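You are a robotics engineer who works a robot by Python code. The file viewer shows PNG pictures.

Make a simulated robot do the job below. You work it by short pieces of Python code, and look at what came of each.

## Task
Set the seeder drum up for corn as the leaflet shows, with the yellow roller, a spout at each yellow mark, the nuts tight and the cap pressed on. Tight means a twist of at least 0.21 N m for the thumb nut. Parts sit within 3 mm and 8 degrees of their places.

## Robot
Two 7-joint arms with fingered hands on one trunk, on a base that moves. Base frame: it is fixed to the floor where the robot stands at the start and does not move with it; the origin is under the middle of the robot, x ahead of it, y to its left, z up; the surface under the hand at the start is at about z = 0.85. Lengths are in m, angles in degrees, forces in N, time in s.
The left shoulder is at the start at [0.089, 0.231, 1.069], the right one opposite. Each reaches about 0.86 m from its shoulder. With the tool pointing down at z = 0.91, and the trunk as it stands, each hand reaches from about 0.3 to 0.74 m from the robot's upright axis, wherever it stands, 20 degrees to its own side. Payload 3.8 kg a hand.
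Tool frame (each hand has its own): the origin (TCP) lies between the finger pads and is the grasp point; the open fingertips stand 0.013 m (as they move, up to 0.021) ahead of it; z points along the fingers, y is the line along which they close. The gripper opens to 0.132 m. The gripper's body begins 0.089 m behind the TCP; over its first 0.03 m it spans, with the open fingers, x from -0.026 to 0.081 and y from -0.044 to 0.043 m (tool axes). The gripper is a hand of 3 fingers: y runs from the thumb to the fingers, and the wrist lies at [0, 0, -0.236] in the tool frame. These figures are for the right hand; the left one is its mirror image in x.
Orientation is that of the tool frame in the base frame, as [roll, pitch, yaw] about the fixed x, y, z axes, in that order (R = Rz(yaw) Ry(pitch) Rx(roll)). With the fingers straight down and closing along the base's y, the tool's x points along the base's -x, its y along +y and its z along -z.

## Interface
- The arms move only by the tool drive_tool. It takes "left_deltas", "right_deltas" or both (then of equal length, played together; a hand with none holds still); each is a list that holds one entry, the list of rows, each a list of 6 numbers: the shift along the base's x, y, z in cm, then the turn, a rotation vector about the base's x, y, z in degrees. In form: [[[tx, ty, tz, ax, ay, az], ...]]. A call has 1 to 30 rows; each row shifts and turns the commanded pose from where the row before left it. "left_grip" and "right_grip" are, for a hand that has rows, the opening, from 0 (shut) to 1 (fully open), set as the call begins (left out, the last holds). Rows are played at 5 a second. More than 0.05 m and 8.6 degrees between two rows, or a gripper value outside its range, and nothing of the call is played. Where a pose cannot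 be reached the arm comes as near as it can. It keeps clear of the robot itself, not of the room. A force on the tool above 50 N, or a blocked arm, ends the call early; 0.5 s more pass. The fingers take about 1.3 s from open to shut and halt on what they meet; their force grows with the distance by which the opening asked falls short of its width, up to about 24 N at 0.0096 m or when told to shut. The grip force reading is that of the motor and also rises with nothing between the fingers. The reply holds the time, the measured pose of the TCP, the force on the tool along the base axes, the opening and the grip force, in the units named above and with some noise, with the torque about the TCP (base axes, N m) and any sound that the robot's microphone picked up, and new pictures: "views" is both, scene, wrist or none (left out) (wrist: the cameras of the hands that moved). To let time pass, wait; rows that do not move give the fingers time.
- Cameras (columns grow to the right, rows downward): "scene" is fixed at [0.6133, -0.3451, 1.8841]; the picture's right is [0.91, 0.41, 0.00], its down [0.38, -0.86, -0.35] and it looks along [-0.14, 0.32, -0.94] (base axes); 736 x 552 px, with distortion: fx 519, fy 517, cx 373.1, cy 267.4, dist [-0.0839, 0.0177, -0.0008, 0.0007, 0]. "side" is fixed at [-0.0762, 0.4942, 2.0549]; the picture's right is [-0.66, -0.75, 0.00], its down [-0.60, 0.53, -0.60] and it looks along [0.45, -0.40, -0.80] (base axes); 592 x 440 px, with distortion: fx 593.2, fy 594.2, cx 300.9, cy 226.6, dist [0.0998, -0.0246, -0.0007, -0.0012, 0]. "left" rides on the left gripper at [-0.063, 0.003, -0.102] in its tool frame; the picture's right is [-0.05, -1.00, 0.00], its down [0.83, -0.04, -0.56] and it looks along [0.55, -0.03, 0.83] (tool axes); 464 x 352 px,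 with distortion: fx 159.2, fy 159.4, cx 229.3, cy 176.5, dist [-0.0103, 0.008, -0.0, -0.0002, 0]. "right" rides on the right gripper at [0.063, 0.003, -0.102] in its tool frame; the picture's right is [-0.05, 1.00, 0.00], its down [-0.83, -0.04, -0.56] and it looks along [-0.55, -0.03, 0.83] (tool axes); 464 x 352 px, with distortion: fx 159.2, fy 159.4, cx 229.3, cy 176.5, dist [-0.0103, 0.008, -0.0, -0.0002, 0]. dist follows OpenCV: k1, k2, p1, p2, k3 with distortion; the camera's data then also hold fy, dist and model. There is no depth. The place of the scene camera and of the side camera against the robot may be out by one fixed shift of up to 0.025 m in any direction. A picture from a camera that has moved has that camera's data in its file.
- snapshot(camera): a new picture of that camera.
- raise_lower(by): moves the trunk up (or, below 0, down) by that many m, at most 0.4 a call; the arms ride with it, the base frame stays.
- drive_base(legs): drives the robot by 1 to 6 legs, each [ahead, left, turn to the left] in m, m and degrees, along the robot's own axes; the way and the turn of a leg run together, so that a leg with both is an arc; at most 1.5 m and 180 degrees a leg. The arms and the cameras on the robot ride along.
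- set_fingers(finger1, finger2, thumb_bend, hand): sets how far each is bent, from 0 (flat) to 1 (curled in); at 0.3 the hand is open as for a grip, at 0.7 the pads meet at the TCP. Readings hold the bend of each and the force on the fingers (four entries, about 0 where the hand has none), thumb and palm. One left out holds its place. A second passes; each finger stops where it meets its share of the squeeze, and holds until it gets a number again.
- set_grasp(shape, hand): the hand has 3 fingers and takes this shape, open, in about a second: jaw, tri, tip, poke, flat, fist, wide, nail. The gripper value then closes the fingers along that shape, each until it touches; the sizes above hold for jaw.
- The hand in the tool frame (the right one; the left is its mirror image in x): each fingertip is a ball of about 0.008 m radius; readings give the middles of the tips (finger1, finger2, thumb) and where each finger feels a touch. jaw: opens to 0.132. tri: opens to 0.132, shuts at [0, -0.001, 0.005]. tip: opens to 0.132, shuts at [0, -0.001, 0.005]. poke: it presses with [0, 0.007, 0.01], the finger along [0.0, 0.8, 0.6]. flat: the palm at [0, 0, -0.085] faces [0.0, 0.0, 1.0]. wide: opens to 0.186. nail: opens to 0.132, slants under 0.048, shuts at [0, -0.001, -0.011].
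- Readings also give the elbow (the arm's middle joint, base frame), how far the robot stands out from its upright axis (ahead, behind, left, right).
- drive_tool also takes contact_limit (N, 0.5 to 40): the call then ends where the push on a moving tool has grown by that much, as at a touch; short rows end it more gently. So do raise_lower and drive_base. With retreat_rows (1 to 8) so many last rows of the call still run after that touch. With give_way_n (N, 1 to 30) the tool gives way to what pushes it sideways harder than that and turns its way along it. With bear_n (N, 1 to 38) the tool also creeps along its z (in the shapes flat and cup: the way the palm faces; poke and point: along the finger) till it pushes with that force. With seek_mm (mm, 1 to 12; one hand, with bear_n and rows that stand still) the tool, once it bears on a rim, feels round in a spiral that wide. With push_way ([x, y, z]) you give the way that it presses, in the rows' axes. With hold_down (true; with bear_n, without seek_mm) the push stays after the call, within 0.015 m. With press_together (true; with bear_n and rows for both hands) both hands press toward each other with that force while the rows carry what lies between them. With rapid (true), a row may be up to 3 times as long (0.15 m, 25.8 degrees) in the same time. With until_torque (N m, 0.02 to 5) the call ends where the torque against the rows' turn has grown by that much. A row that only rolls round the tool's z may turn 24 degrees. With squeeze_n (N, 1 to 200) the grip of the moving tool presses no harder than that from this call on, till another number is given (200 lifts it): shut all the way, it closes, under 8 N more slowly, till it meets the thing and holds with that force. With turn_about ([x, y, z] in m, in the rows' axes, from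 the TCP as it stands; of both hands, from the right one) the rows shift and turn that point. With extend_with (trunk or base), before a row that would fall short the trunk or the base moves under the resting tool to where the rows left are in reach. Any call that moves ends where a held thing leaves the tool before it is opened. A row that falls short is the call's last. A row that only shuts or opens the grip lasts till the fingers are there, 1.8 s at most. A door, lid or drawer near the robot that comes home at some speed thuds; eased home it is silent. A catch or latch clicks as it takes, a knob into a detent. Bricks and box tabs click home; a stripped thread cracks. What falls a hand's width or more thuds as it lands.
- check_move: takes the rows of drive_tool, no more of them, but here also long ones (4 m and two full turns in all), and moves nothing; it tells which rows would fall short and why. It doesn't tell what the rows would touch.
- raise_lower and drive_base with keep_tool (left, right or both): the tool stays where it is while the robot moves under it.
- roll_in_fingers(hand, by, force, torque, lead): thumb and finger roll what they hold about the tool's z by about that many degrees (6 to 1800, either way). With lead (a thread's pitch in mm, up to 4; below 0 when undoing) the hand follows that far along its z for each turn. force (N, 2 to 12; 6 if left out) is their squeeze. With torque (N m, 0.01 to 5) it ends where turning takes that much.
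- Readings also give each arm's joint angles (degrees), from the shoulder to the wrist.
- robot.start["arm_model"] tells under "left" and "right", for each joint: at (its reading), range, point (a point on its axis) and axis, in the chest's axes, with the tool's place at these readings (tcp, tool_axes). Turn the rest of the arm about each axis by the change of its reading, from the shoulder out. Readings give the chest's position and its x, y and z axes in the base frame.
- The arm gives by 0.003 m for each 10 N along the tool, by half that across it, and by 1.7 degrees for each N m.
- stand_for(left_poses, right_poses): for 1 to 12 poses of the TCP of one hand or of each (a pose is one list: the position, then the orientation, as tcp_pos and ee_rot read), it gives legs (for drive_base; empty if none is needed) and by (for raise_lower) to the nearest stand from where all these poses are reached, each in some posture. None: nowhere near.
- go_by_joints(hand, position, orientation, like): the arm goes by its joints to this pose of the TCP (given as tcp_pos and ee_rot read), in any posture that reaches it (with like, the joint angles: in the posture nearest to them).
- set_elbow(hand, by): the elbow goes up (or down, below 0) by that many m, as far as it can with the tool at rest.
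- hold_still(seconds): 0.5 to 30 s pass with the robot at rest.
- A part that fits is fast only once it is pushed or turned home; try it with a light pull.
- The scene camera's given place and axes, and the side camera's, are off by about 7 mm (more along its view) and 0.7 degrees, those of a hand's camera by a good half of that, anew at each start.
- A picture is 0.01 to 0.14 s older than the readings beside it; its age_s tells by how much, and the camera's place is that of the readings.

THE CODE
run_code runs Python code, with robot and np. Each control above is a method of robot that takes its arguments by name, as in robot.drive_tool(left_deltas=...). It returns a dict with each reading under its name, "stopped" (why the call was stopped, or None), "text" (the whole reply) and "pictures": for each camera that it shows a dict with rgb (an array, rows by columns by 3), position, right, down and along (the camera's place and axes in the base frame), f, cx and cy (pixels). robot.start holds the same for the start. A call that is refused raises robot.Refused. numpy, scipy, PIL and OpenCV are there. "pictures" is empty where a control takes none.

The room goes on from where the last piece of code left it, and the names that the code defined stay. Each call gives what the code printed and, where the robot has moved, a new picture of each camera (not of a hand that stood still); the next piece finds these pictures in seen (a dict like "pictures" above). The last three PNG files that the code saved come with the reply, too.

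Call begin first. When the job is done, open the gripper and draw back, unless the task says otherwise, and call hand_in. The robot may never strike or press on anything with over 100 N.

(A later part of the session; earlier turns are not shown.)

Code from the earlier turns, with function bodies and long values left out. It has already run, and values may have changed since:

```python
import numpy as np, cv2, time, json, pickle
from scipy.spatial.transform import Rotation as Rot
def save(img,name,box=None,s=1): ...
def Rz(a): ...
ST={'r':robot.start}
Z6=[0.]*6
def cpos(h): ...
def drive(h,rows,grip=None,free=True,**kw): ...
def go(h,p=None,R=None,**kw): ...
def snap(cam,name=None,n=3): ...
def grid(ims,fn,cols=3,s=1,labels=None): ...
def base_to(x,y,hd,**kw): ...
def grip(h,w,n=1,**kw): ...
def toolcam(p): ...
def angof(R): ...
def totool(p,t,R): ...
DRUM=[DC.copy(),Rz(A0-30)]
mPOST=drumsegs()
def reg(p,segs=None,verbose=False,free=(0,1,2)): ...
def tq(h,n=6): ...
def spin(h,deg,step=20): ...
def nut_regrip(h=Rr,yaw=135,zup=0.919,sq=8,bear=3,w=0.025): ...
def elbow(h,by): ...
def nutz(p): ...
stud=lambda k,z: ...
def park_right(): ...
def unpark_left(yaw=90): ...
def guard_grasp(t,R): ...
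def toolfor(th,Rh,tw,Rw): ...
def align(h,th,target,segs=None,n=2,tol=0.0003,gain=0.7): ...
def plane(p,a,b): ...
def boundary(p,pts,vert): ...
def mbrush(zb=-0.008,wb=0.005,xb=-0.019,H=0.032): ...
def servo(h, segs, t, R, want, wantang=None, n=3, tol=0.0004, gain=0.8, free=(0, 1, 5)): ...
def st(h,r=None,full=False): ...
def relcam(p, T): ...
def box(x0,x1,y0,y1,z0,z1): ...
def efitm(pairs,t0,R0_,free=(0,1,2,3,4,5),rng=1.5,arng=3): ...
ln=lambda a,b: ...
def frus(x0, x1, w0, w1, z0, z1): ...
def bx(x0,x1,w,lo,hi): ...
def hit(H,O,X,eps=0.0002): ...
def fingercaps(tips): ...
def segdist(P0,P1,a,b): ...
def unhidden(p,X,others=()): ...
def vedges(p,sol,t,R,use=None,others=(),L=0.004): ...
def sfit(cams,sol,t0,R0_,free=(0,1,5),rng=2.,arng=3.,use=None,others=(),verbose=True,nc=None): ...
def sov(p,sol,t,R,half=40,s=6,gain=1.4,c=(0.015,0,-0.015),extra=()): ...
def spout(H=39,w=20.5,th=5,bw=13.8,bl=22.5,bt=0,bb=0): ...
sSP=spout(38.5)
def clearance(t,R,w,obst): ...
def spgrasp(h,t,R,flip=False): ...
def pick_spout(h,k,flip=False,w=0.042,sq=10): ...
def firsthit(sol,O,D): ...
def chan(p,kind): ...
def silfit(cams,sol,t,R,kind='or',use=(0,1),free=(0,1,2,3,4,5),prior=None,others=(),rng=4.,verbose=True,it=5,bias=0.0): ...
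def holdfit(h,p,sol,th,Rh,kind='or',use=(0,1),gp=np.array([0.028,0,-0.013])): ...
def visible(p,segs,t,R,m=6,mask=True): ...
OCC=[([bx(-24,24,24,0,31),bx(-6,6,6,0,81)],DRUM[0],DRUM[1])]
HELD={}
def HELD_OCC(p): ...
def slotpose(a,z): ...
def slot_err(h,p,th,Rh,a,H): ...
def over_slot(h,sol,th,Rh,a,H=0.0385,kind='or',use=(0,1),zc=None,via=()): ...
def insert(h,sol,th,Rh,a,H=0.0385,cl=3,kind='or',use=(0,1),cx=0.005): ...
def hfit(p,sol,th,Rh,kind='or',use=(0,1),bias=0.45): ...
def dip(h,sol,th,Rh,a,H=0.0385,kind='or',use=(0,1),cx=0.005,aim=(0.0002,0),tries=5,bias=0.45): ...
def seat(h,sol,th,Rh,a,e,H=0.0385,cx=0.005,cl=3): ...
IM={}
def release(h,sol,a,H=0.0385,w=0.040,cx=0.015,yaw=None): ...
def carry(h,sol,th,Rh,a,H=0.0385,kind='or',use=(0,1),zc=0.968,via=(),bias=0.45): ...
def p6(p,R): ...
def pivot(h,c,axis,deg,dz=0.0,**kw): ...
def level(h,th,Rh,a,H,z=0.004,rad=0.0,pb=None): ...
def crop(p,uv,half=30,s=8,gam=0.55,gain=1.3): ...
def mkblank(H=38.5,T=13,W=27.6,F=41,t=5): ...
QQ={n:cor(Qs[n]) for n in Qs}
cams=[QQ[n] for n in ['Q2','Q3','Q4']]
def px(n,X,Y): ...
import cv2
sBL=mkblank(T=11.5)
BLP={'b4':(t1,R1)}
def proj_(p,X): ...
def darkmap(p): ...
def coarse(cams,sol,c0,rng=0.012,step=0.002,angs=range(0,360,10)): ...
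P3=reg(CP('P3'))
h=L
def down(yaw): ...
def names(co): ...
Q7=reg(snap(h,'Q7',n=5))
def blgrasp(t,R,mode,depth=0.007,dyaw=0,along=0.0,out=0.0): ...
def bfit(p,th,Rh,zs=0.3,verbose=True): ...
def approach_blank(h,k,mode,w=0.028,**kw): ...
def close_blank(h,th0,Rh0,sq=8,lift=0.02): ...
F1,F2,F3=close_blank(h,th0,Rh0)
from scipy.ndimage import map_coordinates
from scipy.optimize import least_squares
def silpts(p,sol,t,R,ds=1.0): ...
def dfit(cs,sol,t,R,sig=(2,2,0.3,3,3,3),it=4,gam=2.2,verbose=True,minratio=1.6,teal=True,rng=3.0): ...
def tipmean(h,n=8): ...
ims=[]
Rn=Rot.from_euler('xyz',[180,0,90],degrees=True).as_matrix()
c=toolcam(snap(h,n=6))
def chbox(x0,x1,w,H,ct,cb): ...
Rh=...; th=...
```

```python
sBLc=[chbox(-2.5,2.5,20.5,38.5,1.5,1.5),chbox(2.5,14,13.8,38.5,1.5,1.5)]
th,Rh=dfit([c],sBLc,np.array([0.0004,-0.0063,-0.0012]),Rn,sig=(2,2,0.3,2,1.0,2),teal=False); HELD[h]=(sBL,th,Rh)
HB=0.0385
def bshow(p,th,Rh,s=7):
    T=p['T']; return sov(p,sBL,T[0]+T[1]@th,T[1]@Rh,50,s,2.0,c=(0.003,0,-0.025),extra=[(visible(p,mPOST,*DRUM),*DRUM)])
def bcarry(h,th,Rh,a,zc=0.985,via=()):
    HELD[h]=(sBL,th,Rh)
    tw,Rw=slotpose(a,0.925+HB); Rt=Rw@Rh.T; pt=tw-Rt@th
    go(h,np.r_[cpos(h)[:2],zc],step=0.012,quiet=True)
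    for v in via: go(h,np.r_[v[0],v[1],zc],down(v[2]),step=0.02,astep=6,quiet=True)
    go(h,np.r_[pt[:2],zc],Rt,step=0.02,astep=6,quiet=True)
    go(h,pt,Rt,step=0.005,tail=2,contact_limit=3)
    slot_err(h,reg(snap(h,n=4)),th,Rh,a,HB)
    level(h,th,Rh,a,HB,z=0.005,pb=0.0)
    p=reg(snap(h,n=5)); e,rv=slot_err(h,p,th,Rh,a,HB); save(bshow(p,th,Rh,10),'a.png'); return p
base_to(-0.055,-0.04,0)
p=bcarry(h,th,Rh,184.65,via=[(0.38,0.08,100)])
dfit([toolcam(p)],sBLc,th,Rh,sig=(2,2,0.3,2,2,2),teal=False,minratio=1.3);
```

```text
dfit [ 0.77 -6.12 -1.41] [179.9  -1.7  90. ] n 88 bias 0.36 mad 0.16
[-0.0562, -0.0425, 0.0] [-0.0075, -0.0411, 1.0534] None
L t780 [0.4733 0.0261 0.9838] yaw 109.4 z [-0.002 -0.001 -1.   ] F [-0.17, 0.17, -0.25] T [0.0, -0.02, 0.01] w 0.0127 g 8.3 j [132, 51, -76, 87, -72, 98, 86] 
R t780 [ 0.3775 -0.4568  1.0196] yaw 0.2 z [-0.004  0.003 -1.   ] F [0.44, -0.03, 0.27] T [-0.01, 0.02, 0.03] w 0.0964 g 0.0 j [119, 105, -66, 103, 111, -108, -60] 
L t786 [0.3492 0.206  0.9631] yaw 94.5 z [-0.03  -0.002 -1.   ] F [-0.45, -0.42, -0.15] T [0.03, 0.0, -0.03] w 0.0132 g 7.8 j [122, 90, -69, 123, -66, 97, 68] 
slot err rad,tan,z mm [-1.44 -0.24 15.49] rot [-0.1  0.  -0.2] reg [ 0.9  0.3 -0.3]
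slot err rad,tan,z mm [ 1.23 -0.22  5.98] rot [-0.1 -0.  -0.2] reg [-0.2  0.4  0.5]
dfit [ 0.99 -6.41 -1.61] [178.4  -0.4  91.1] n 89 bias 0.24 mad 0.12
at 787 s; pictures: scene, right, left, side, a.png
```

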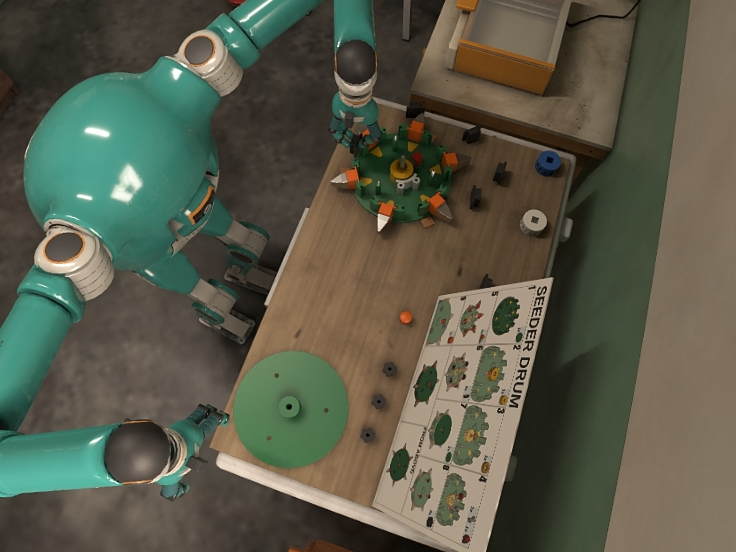

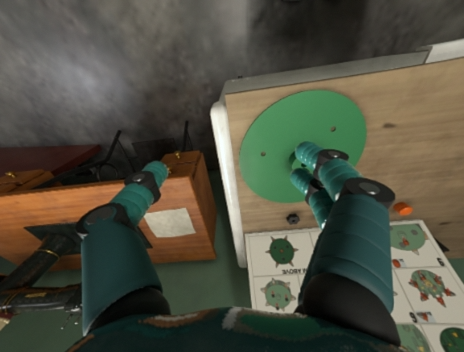

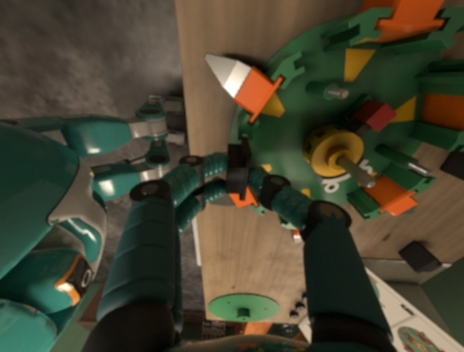

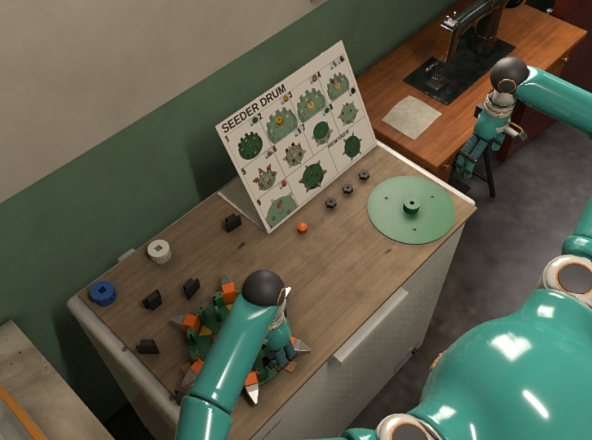

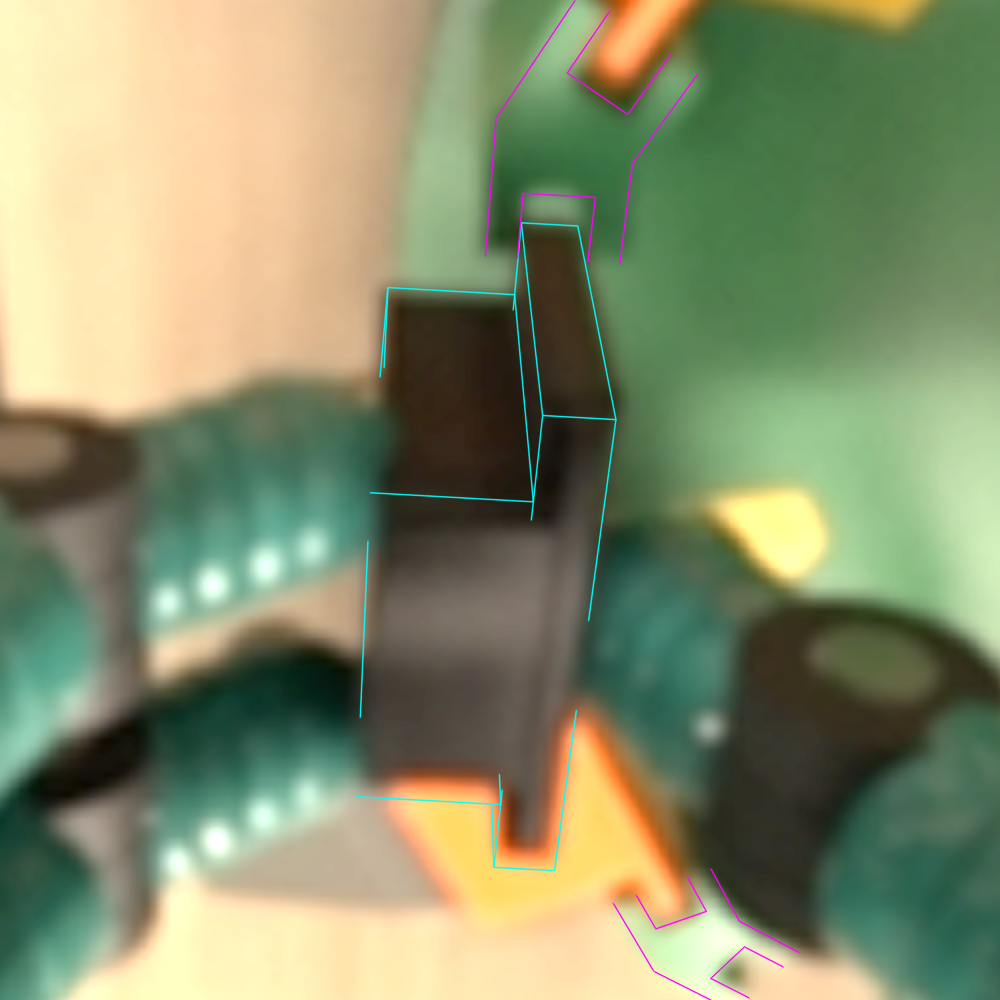

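```python
def bdip(h,th,Rh,a,aims=((0,0),(0.0007,0),(-0.0007,0),(0,0.0007),(0,-0.0007))):
    tw,Rw=slotpose(a,0.91)
    for aim in aims:
        aim=np.array(aim)
        for i in range(5):
            p=reg(snap(h,n=4)); e,rv=slot_err(h,p,th,Rh,a,HB); er=e[:2]-aim
            if (np.abs(er).max()<0.00045 and e[2]<0.003) or i==4: break
            dz=-np.clip(e[2]-0.002,-0.001,0.003)
            d=-Rw@np.r_[er,0]*0.6; drive(h,[[d[0]*100,d[1]*100,dz*100,0,0,0],Z6,Z6],free=False)
        d=-Rw@np.r_[er,0]*0.3; z0=cpos(h)[2]
        r=go(h,cpos(h)+d+[0,0,-e[2]-0.0025],step=0.0015,contact_limit=2.2,tail=2,quiet=True)
        if not r['stopped']: r=go(h,cpos(h)+[0,0,-0.005],step=0.0015,contact_limit=2.2,tail=2,quiet=True)
        st(h); p=snap(h,n=4); t2,R2=dfit([toolcam(p)],sBLc,th,Rh,sig=(2,2,2,3,3,2),teal=False,minratio=1.3); p=reg(p); print(' dip:',end=' '); e,rv=slot_err(h,p,th,Rh,a,HB)
        IM['dip']=bshow(p,th,Rh,6)
        if e[2]<-0.004 and not r['stopped']: return True,e
        go(h,np.r_[cpos(h)[:2],z0],step=0.003,tail=2,quiet=True)
    return False,e
def bseat(h,th,Rh,a,e,zend=-0.0408,cl=3.5):
    r=go(h,cpos(h)+[0,0,zend-e[2]],step=0.0025,contact_limit=cl,tail=2); print(r['stopped'])
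    p=reg(snap(h,n=4)); e,rv=slot_err(h,p,th,Rh,a,HB)
    grid([IM['dip'],bshow(p,th,Rh,6)],'a.png',2); return e
t2,R2=dfit([toolcam(snap(h,n=5))],sBLc,th,Rh,sig=(2,2,0.3,2,1,2),teal=False,minratio=1.3)
th=(th+t2)/2; Rh=Rot.from_matrix([Rh,R2]).mean().as_matrix(); HELD[h]=(sBL,th,Rh)
okk,e=bdip(h,th,Rh,184.65,aims=((0,0),(0.0006,0))); print(okk)
if okk: e=bseat(h,th,Rh,184.65,e)
else: save(IM['dip'],'a.png')
```

```text
dfit [ 0.64 -6.26 -1.71] [179.1  -0.8  90.9] n 86 bias 0.31 mad 0.17
slot err rad,tan,z mm [ 1.47 -0.52  6.12] rot [-0.4 -0.5 -0.7] reg [-0.2  0.4  0.4]
slot err rad,tan,z mm [ 0.77 -0.53  2.47] rot [-0.4 -0.5 -0.8] reg [ 0.2  0.6 -0.2]
slot err rad,tan,z mm [ 0.68 -0.41  2.47] rot [-0.4 -0.4 -0.7] reg [ 0.   0.5 -0.1]
slot err rad,tan,z mm [ 0.68 -0.41  2.54] rot [-0.4 -0.4 -0.7] reg [-0.1  0.6  0.1]
slot err rad,tan,z mm [-0.48  0.23  1.15] rot [-0.4 -0.4 -0.7] reg [-0.   0.6 -0. ]
L t793 [0.3497 0.2052 0.94  ] yaw 94.3 z [-0.03  -0.002 -1.   ] F [-0.35, -0.08, -0.11] T [0.01, 0.01, 0.0] w 0.013 g 7.8 j [119, 90, -70, 125, -68, 94, 68] 
dfit [ 2.06 -6.67 -3.36] [174.4   0.8  91.9] n 79 bias -0.35 mad 0.23
 dip: slot err rad,tan,z mm [-0.61  0.39 -7.36] rot [-0.5 -0.4 -0.8] reg [ 0.2  0.1 -0.2]
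True
L t796 [0.3509 0.2066 0.9075] yaw 94.4 z [-0.028 -0.004 -1.   ] F [-2.22, -0.62, 0.3] T [-0.02, -0.02, 0.03] w 0.0127 g 8.0 j [115, 90, -71, 127, -72, 90, 69] 
None
slot err rad,tan,z mm [ -0.73   0.19 -40.89] rot [-0.4 -0.4 -0.7] reg [-0.5  0.  -0.4]
at 796 s; pictures: scene, left, side, a.png
```

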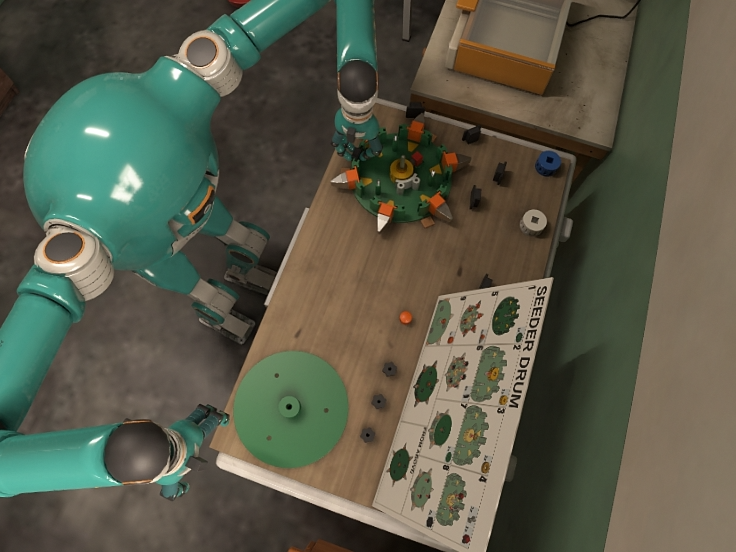

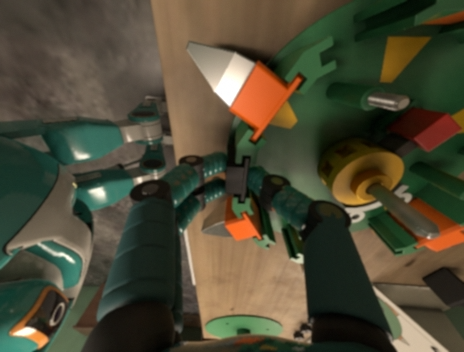

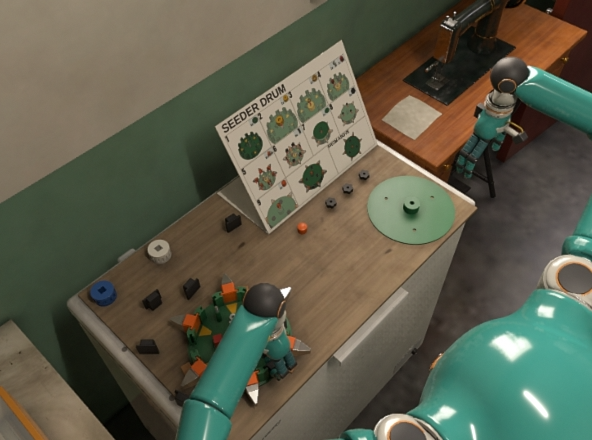

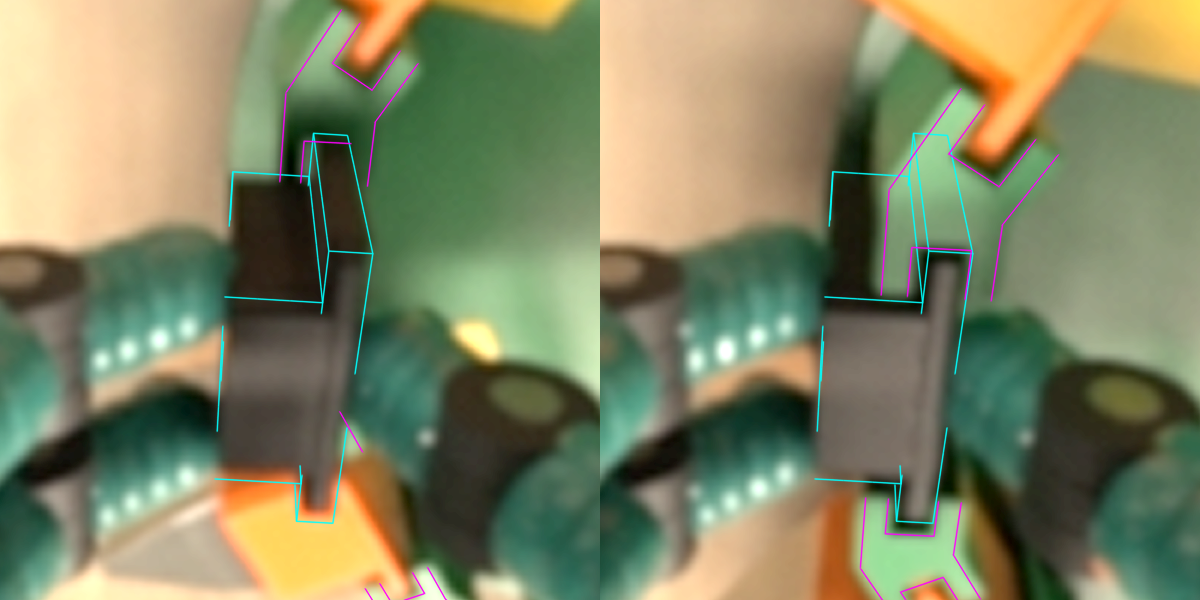

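```python
def brelease(h,a,w=0.026,lift=0.035):
    grip(h,w,2); HELD.pop(h,None)
    go(h,cpos(h)+[0,0,lift],step=0.007,tail=2,contact_limit=4,quiet=True)
    p=reg(snap(h,n=4)); tw,Rw=slotpose(a,0.87+HB); OCC.append((sBL,tw,Rw))
    save(sov(p,sBL,tw,Rw,42,8,2.0,c=(0.003,0,-0.005),extra=[(visible(p,mPOST,*DRUM),*DRUM)]),'r.png'); return p
brelease(h,184.65)
go(h,np.r_[cpos(h)[:2],0.985],step=0.015,quiet=True)
t,R=BLP['b1']; g,Rt=blgrasp(t,R,'A')
go(h,np.r_[g[:2],0.985],Rt,step=0.025,astep=8,quiet=True); grip(h,0.05)
go(h,np.r_[g[:2],0.94],Rt,step=0.015,tail=2)
pa=reg(snap(h,'T1',n=5))
t,R=dfit([pa,Q7,QQ['Q1']],sBLc,t,R,sig=(3,3,0.2,0.2,0.2,4),teal=True); BLP['b1']=(t,R)
save(sov(pa,sBL,t,R,50,8,2.0,c=(0.0,0,-0.015)),'a.png')
sp=slotpose(94.65,0.9085); print([np.round(s['V']*1e3,1).tolist() for s in sSP[3:]])
for dy in (0,-8,-12):
  for al,out,w in [(0,0,0.026),(0.002,0.002,0.026),(0.002,0.003,0.027)]:
    g,Rt=blgrasp(t,R,'A',depth=0.0055,dyaw=dy,along=al,out=out); print(dy,al,out,w,clearance(g,Rt,w,{'sp':(sSP,*sp),'self':(sBL,t,R)}))
```

```text
L t805 [0.4169 0.3822 0.94  ] yaw 24.4 z [-0.01   0.001 -1.   ] F [-0.35, 0.2, -0.29] T [-0.03, -0.01, -0.01] w 0.0489 g 0.0 j [105, 102, -64, 101, -75, 97, -38] 
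dfit [421.26 375.62 901.62] [  0.4  -0.4 113.5] n 382 bias 0.23 mad 0.27
[[[34.5, -10.8, -35.5], [34.5, 10.8, -35.5], [34.5, 10.8, -3.0], [34.5, -10.8, -3.0], [58.5, -1.2, -28.5], [58.5, 1.2, -28.5], [58.5, 1.2, -10.0], [58.5, -1.2, -10.0]]]
0 0 0 0.026 {'sp': -6.0, 'self': 3.7}
0 0.002 0.002 0.026 {'sp': -4.5, 'self': 1.8}
0 0.002 0.003 0.027 {'sp': -4.1, 'self': 1.3}
-8 0 0 0.026 {'sp': -3.8, 'self': 1.9}
-8 0.002 0.002 0.026 {'sp': -2.9, 'self': 1.6}
-8 0.002 0.003 0.027 {'sp': -2.6, 'self': 1.1}
-12 0 0 0.026 {'sp': -3.5, 'self': 1.0}
-12 0.002 0.002 0.026 {'sp': -1.6, 'self': 1.3}
-12 0.002 0.003 0.027 {'sp': -1.2, 'self': 0.8}
at 805 s; pictures: scene, left, side, r.png, a.png
```

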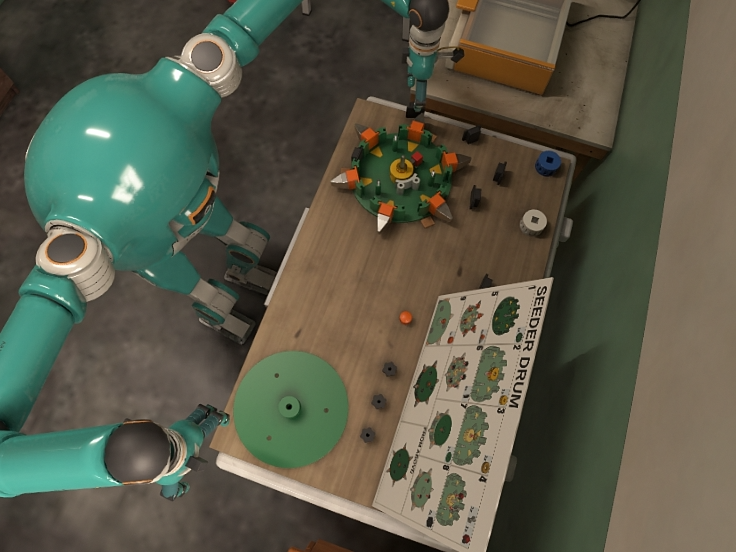

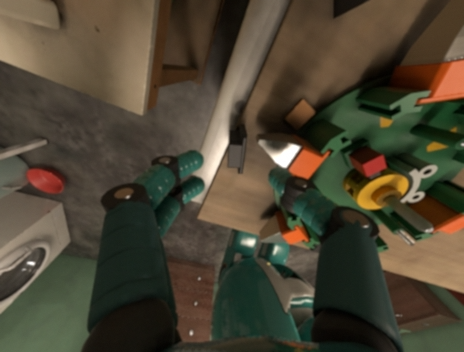

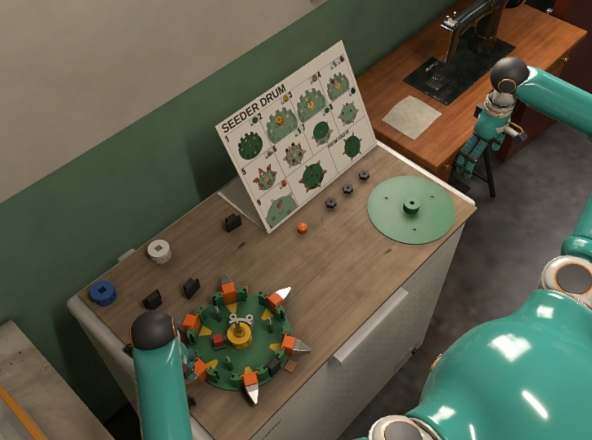

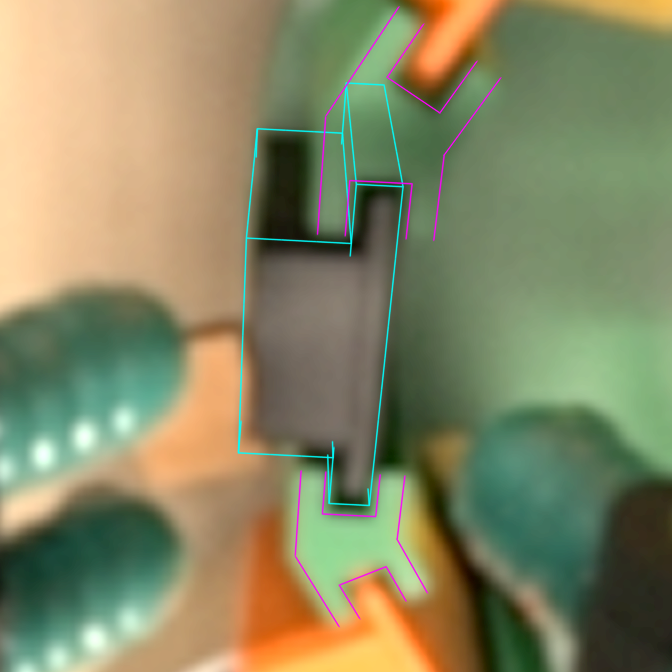

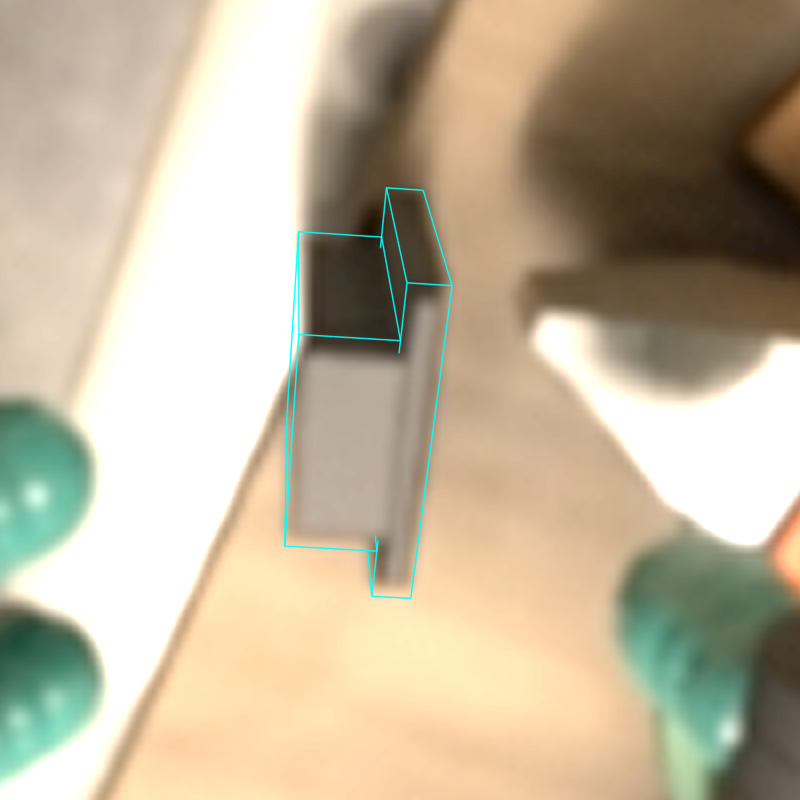

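```python
t,R=BLP['b1']; t=np.r_[t[:2],0.901]; R=Rz(angof(R)); BLP['b1']=(t,R)
res=[]
for dy in (0,-6,-12):
  for tx in (0,5,10):
    for ty in (0,8,16):
      for al in (0,0.002,0.004):
        for dep in (0.005,0.0065):
          g,Rt=blgrasp(t,R,'A',depth=dep,dyaw=dy,along=al,out=0.0015)
          tb=g+Rt@np.array([0,-0.0172,0.0045])
          dR=Rot.from_rotvec(np.radians(tx)*R[:,1]).as_matrix()@Rot.from_rotvec(-np.radians(ty)*Rt[:,1]).as_matrix()
          R2=dR@Rt; g2=tb+dR@(g-tb)
          f=(np.array([[0.012,0.0162,0.0045],[-0.012,0.0162,0.0045]])@R2.T+g2-t)@R
          cl=clearance(g2,R2,0.025,{'sp':(sSP,*sp)}).get('sp',20)
          res.append((cl,dy,tx,ty,al*1e3,dep*1e3,(f[:,1]*1e3).round(1).tolist(),(f[:,2]*1e3).round(1).tolist(),R2[:,2].round(2).tolist()))
res=[r_ for r_ in res if max(r_[7])<-4 and max(map(abs,r_[6]))<14.5]
res.sort(key=lambda r_:-r_[0])
for r_ in res[:25]: print(r_)
```

```text
(5.5, -12, 10, 16, 4.0, 5.0, [11.8, -10.8], [-14.1, -6.8], [0.34, -0.1, -0.94])
(4.8, -12, 10, 16, 4.0, 6.5, [11.8, -10.8], [-15.6, -8.3], [0.34, -0.1, -0.94])
(4.2, -12, 5, 16, 4.0, 5.0, [11.8, -10.8], [-11.2, -4.1], [0.3, -0.02, -0.95])
(4.2, -12, 10, 8, 4.0, 5.0, [12.2, -11.1], [-12.5, -8.4], [0.2, -0.13, -0.97])
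(4.2, -12, 10, 16, 2.0, 5.0, [9.8, -12.8], [-14.1, -6.8], [0.34, -0.1, -0.94])
(4.0, -12, 5, 16, 4.0, 6.5, [11.8, -10.8], [-12.7, -5.6], [0.3, -0.02, -0.95])
(3.4, -12, 10, 8, 4.0, 6.5, [12.2, -11.1], [-14.0, -9.9], [0.2, -0.13, -0.97])
(3.4, -12, 10, 16, 2.0, 6.5, [9.8, -12.8], [-15.6, -8.3], [0.34, -0.1, -0.94])
(3.0, -12, 10, 8, 2.0, 5.0, [10.2, -13.1], [-12.5, -8.4], [0.2, -0.13, -0.97])
(2.8, -12, 10, 0, 4.0, 5.0, [12.3, -11.2], [-10.9, -10.0], [0.07, -0.16, -0.98])
(2.7, -6, 10, 16, 4.0, 5.0, [13.7, -9.2], [-14.0, -7.1], [0.33, -0.07, -0.94])
(2.7, -12, 5, 16, 2.0, 5.0, [9.8, -12.8], [-11.2, -4.1], [0.3, -0.02, -0.95])
(2.6, -12, 5, 8, 4.0, 5.0, [12.2, -11.1], [-9.5, -5.8], [0.17, -0.05, -0.98])
(2.2, -12, 5, 16, 2.0, 6.5, [9.8, -12.8], [-12.7, -5.6], [0.3, -0.02, -0.95])
(2.1, -12, 10, 8, 2.0, 6.5, [10.2, -13.1], [-14.0, -9.9], [0.2, -0.13, -0.97])
(1.9, -6, 10, 16, 4.0, 6.5, [13.7, -9.2], [-15.5, -8.6], [0.33, -0.07, -0.94])
(1.9, -12, 5, 8, 4.0, 6.5, [12.2, -11.1], [-11.0, -7.3], [0.17, -0.05, -0.98])
(1.9, -12, 10, 0, 2.0, 5.0, [10.3, -13.2], [-10.9, -10.0], [0.07, -0.16, -0.98])
(1.9, -12, 10, 0, 4.0, 6.5, [12.3, -11.2], [-12.4, -11.5], [0.07, -0.16, -0.98])
(1.8, -6, 10, 8, 4.0, 5.0, [14.1, -9.6], [-12.4, -8.7], [0.2, -0.12, -0.97])
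(1.7, -6, 10, 16, 2.0, 5.0, [11.7, -11.2], [-14.0, -7.1], [0.33, -0.07, -0.94])
(1.3, -12, 5, 8, 2.0, 5.0, [10.2, -13.1], [-9.5, -5.8], [0.17, -0.05, -0.98])
(1.2, -12, 0, 8, 4.0, 6.5, [12.2, -11.1], [-8.0, -4.6], [0.14, 0.03, -0.99])
(1.1, -6, 5, 16, 4.0, 5.0, [13.7, -9.2], [-11.1, -4.3], [0.3, 0.01, -0.96])
(1.1, -12, 5, 0, 4.0, 5.0, [12.3, -11.2], [-7.9, -7.4], [0.03, -0.08, -1.0])
at 805 s; pictures: none, as the robot has not moved
```

```python
def b1grasp(t,R,dy=-12,tx=5,ty=10,al=0.004,dep=0.0055):
    g,Rt=blgrasp(t,R,'A',depth=dep,dyaw=dy,along=al,out=0.001)
    tb=g+Rt@np.array([0,-0.0172,0.0045])
    dR=Rot.from_rotvec(np.radians(tx)*R[:,1]).as_matrix()@Rot.from_rotvec(-np.radians(ty)*Rt[:,1]).as_matrix()
    return tb+dR@(g-tb),dR@Rt
g,Rt=b1grasp(t,R); print(clearance(g,Rt,0.028,{'sp':(sSP,*sp),'self':(sBL,t,R)}))
grip(h,0.028)
go(h,g+[0,0,0.022],Rt,step=0.008,astep=4,tail=2)
p=reg(snap(h,n=4)); t2,R2=dfit([p],sBLc,t,R,sig=(2,2,0.05,0.05,0.05,2)); off=cpos(h)-p['T'][0]; print(off*1e3)
r=go(h,g+off*[.7,.7,.5],Rt,step=0.003,contact_limit=2,tail=2); st(h,full=True)
p=reg(snap(h,n=4)); t2,R2=dfit([p],sBLc,t,R,sig=(2,2,0.05,0.05,0.05,2))
T=p['T']; tips=np.array(ST['r'][h+'_fingertips']); print('tips in blank frame',(((tips@T[1].T+T[0])-t2)@R2*1e3).round(1))
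save(sov(p,sBL,t2,R2,50,8,1.6,c=(0.0,0,-0.015)),'a.png')
```

```text
{'sp': 2.4, 'self': 2.8}
L t808 [0.4116 0.3802 0.9212] yaw 11.4 z [ 0.2   -0.039 -0.979] F [0.45, -0.44, 0.11] T [0.0, 0.0, 0.02] w 0.0265 g 0.1 j [100, 112, -65, 113, -75, 78, -51] 
dfit [420.91 375.96 901.  ] [  0.   -0.  114.1] n 87 bias 0.21 mad 0.13
[ 0.6965  0.0004 -0.0643]
L t810 [0.4145 0.3818 0.8972] yaw 11.5 z [ 0.2   -0.04  -0.979] F [0.09, 0.55, -0.44] T [0.01, -0.01, 0.01] w 0.0265 g 0.1 j [98, 112, -67, 114, -77, 74, -50] 
L t810 [0.4145 0.3818 0.8972] yaw 11.5 z [ 0.2   -0.04  -0.979] F [0.09, 0.55, -0.44] T [0.01, -0.01, 0.01] w 0.0265 g 0.1 j [98, 112, -67, 114, -77, 74, -50] 
   el [0.0895, 0.5011, 1.1438] tips [[-0.0117, 0.0227, 0.0062], [0.0119, 0.0222, 0.005], [0.0006, -0.0232, 0.0038]] ff [0.0, 0.0, 0.0, 0.1, 0.1, 0.0] bend [0.61, 0.62, 0.62]
dfit [421.16 376.06 901.  ] [ -0.    0.  113.7] n 102 bias 0.10 mad 0.11
tips in blank frame [[ 26.4 -13.4  -9.7]
 [ 30.7   9.6 -12.8]
 [-15.6   8.5  -5.9]]
at 810 s; pictures: scene, left, side, a.png
```

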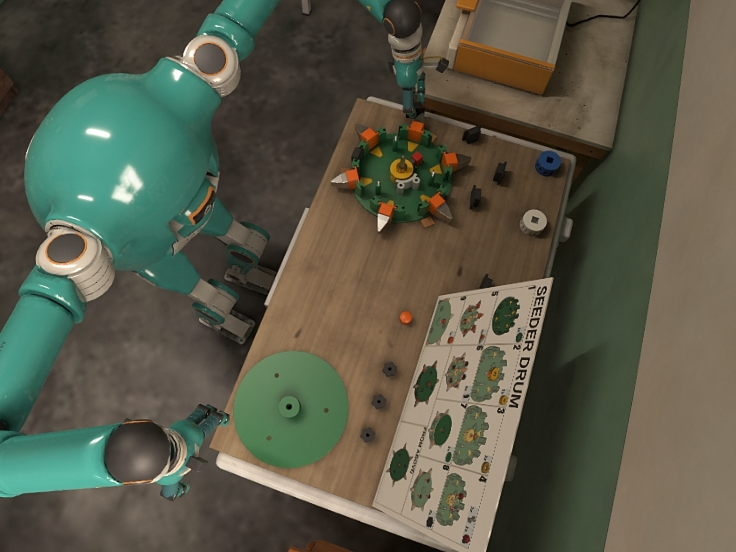

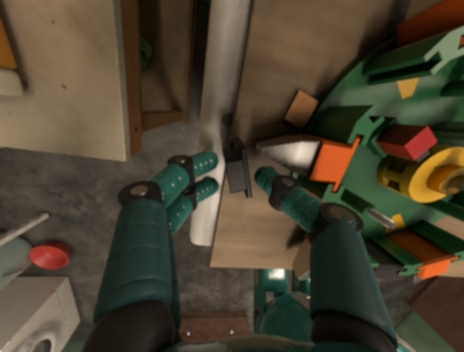

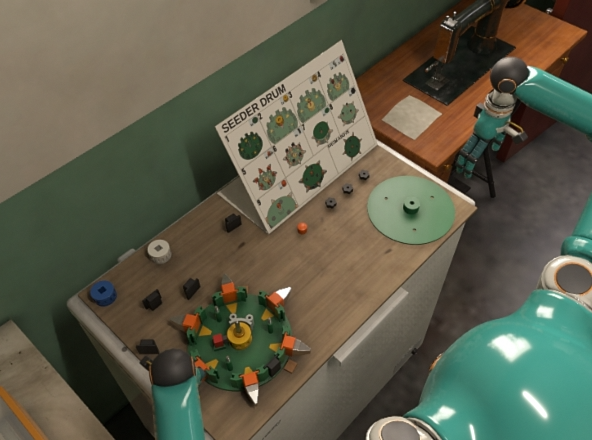

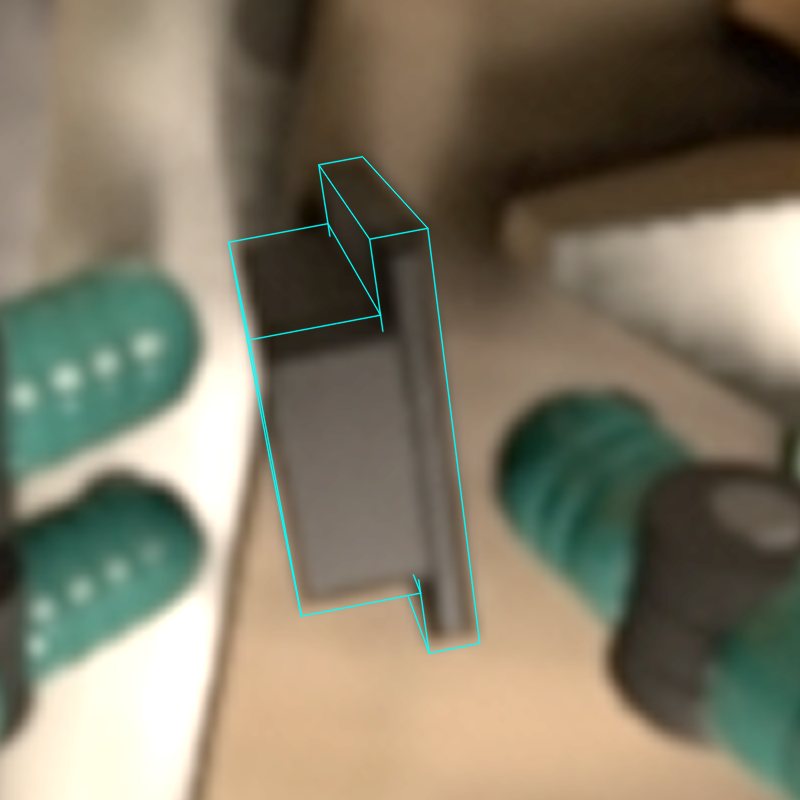

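```python
th0,Rh0=totool(p,t2,R2)
grip(h,0.022); grip(h,0,squeeze_n=3); drive(h,[Z6]*2); grip(h,0,squeeze_n=8); drive(h,[Z6]*2); st(h,full=True)
def bsearch(c,th0,Rh0,yaws=(0,),sig=(2,2,1,3,3,3)):
    out=[]
    for y_ in yaws:
        dR=Rz(y_); ctr=th0+Rh0@[0.00575,0,0]; R_=Rh0@dR; t_=ctr-R_@np.array([0.00575,0,0])
        t_,R_=sfit([c],sBL,t_,R_,free=(0,1,3,4,5),rng=1.0,arng=2); out.append(dfit([c],sBLc,t_,R_,sig=sig,teal=False))
    return out
go(h,cpos(h)+[0,0,0.03],step=0.005,tail=3); st(h,full=True)
c=toolcam(snap(h,n=5)); o=bsearch(c,th0,Rh0,(0,-6,-12))
grid([sov(c,sBL,*x_,40,6,2.0,c=(0.005,0,-0.015)) for x_ in o],'a.png',3)
```

```text
L t814 [0.4144 0.3819 0.8971] yaw 11.5 z [ 0.2   -0.04  -0.979] F [0.13, -0.43, 0.16] T [-0.02, 0.02, -0.01] w 0.0126 g 8.2 j [98, 112, -67, 114, -77, 74, -50] 
   el [0.0895, 0.5011, 1.1438] tips [[-0.0113, 0.013, 0.0044], [0.012, 0.0143, 0.0047], [0.0007, -0.0158, 0.004]] ff [4.1, 3.7, 0.0, 0.0, 7.9, 0.0] bend [0.67, 0.67, 0.66]
   >> left_touch: [[-0.0112, 0.0072, 0.0061], [0.0099, 0.0077, 0.005], [0.0009, -0.0094, 0.0044]]
L t816 [0.4138 0.382  0.9275] yaw 11.5 z [ 0.2   -0.04  -0.979] F [0.14, -0.14, -0.62] T [0.0, 0.01, 0.02] w 0.0126 g 8.1 j [100, 112, -64, 112, -75, 79, -51] 
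L t816 [0.4138 0.382  0.9275] yaw 11.5 z [ 0.2   -0.04  -0.979] F [0.14, -0.14, -0.62] T [0.0, 0.01, 0.02] w 0.0126 g 8.1 j [100, 112, -64, 112, -75, 79, -51] 
   el [0.0898, 0.5015, 1.1477] tips [[-0.0113, 0.013, 0.0044], [0.012, 0.0143, 0.0047], [0.0007, -0.0158, 0.004]] ff [4.1, 3.6, 0.0, 0.1, 7.8, 0.0] bend [0.67, 0.67, 0.66]
   >> left_touch: [[-0.0109, 0.0071, 0.0066], [0.01, 0.0082, 0.0062], [-0.0006, -0.0084, 0.0045]]
sfit [-0.12 -4.2   0.    6.7   0.99 -4.92] score 0.75 [-0.0098 -0.0059 -0.0016] up [-0.296 -0.044 -0.954] ang 83.4
dfit [-9.44 -4.92 -1.82] [-162.6    1.7   85.7] n 32 bias 0.43 mad 0.23
sfit [-0.1  -1.75  0.    3.95  2.8  -7.19] score 0.80 [-0.0068 -0.0067 -0.0021] up [-0.252 -0.029 -0.967] ang 91.2
dfit [-5.37 -6.87 -2.76] [-168.8    1.2   91.4] n 89 bias 0.10 mad 0.09
sfit [ 0.14 -2.39  0.    3.82  2.99 -1.22] score 0.81 [-0.0069 -0.0067 -0.0021] up [-0.253 -0.03  -0.967] ang 91.2
dfit [-5.37 -6.87 -2.76] [-168.8    1.2   91.4] n 89 bias 0.10 mad 0.09
at 816 s; pictures: scene, left, side, a.png
```

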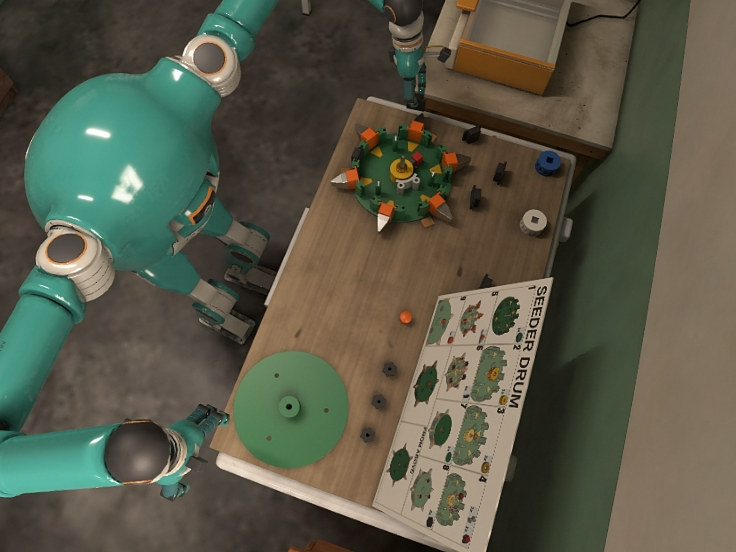

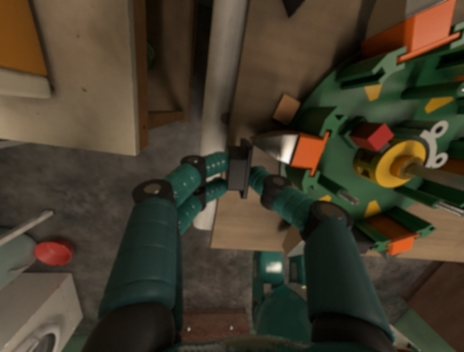

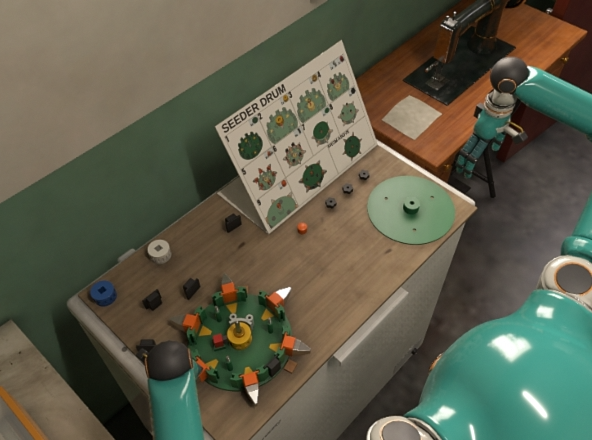

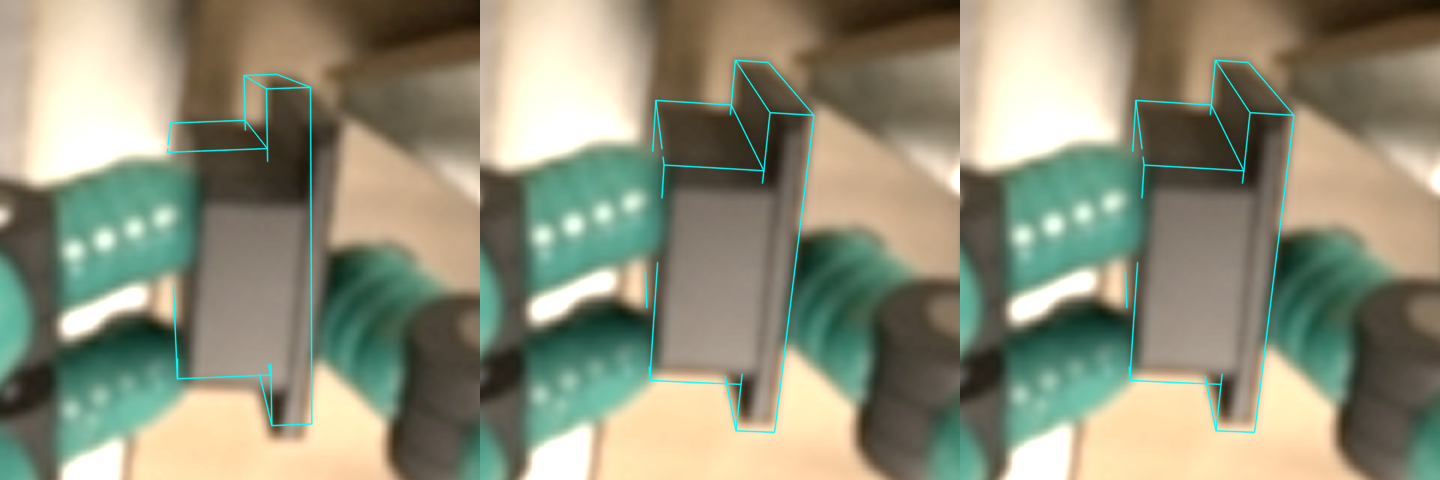

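```python
th,Rh=o[1]; print(((np.array(ST['r'][h+'_fingertips'])-th)@Rh*1e3).round(1))
p=bcarry(h,th,Rh,64.65,zc=0.975)
t2,R2=dfit([toolcam(p)],sBLc,th,Rh,sig=(2,2,0.5,2,2,2),teal=False,minratio=1.3); st(h,full=True)
```

```text
[[ 19.8  -6.8  -6.4]
 [ 20.6  16.  -11.2]
 [ -9.2   4.5  -7.6]]
L t820 [0.4949 0.3091 0.9582] yaw -24.3 z [ 0.168 -0.1   -0.981] F [0.13, 0.55, -0.74] T [0.0, 0.01, 0.0] w 0.0126 g 8.8 j [105, 91, -57, 96, -78, 91, -80] 
slot err rad,tan,z mm [ 0.17 -0.97 14.43] rot [-0.  -0.1 -0. ] reg [ 0.3  0.6 -0.2]
slot err rad,tan,z mm [ 0.78 -0.76  3.93] rot [ 0.  -0.2 -0. ] reg [ 1.6 -0.4 -0.3]
dfit [-5.94 -6.7  -2.86] [-167.8   -0.4   91.4] n 74 bias 0.22 mad 0.15
L t821 [0.4933 0.3105 0.9477] yaw -24.3 z [ 0.168 -0.1   -0.981] F [-0.19, 0.04, -0.36] T [0.0, 0.02, -0.03] w 0.0126 g 8.2 j [104, 91, -58, 97, -79, 90, -80] 
   el [0.1949, 0.4711, 1.1177] tips [[-0.0113, 0.013, 0.0044], [0.012, 0.0143, 0.0047], [0.0007, -0.0158, 0.004]] ff [4.0, 3.7, 0.0, 0.0, 7.6, 0.1] bend [0.67, 0.67, 0.66]
   >> left_touch: [[-0.0115, 0.0073, 0.0053], [0.0101, 0.0077, 0.0061], [-0.0005, -0.0086, 0.0044]]
at 821 s; pictures: scene, left, side, a.png
```

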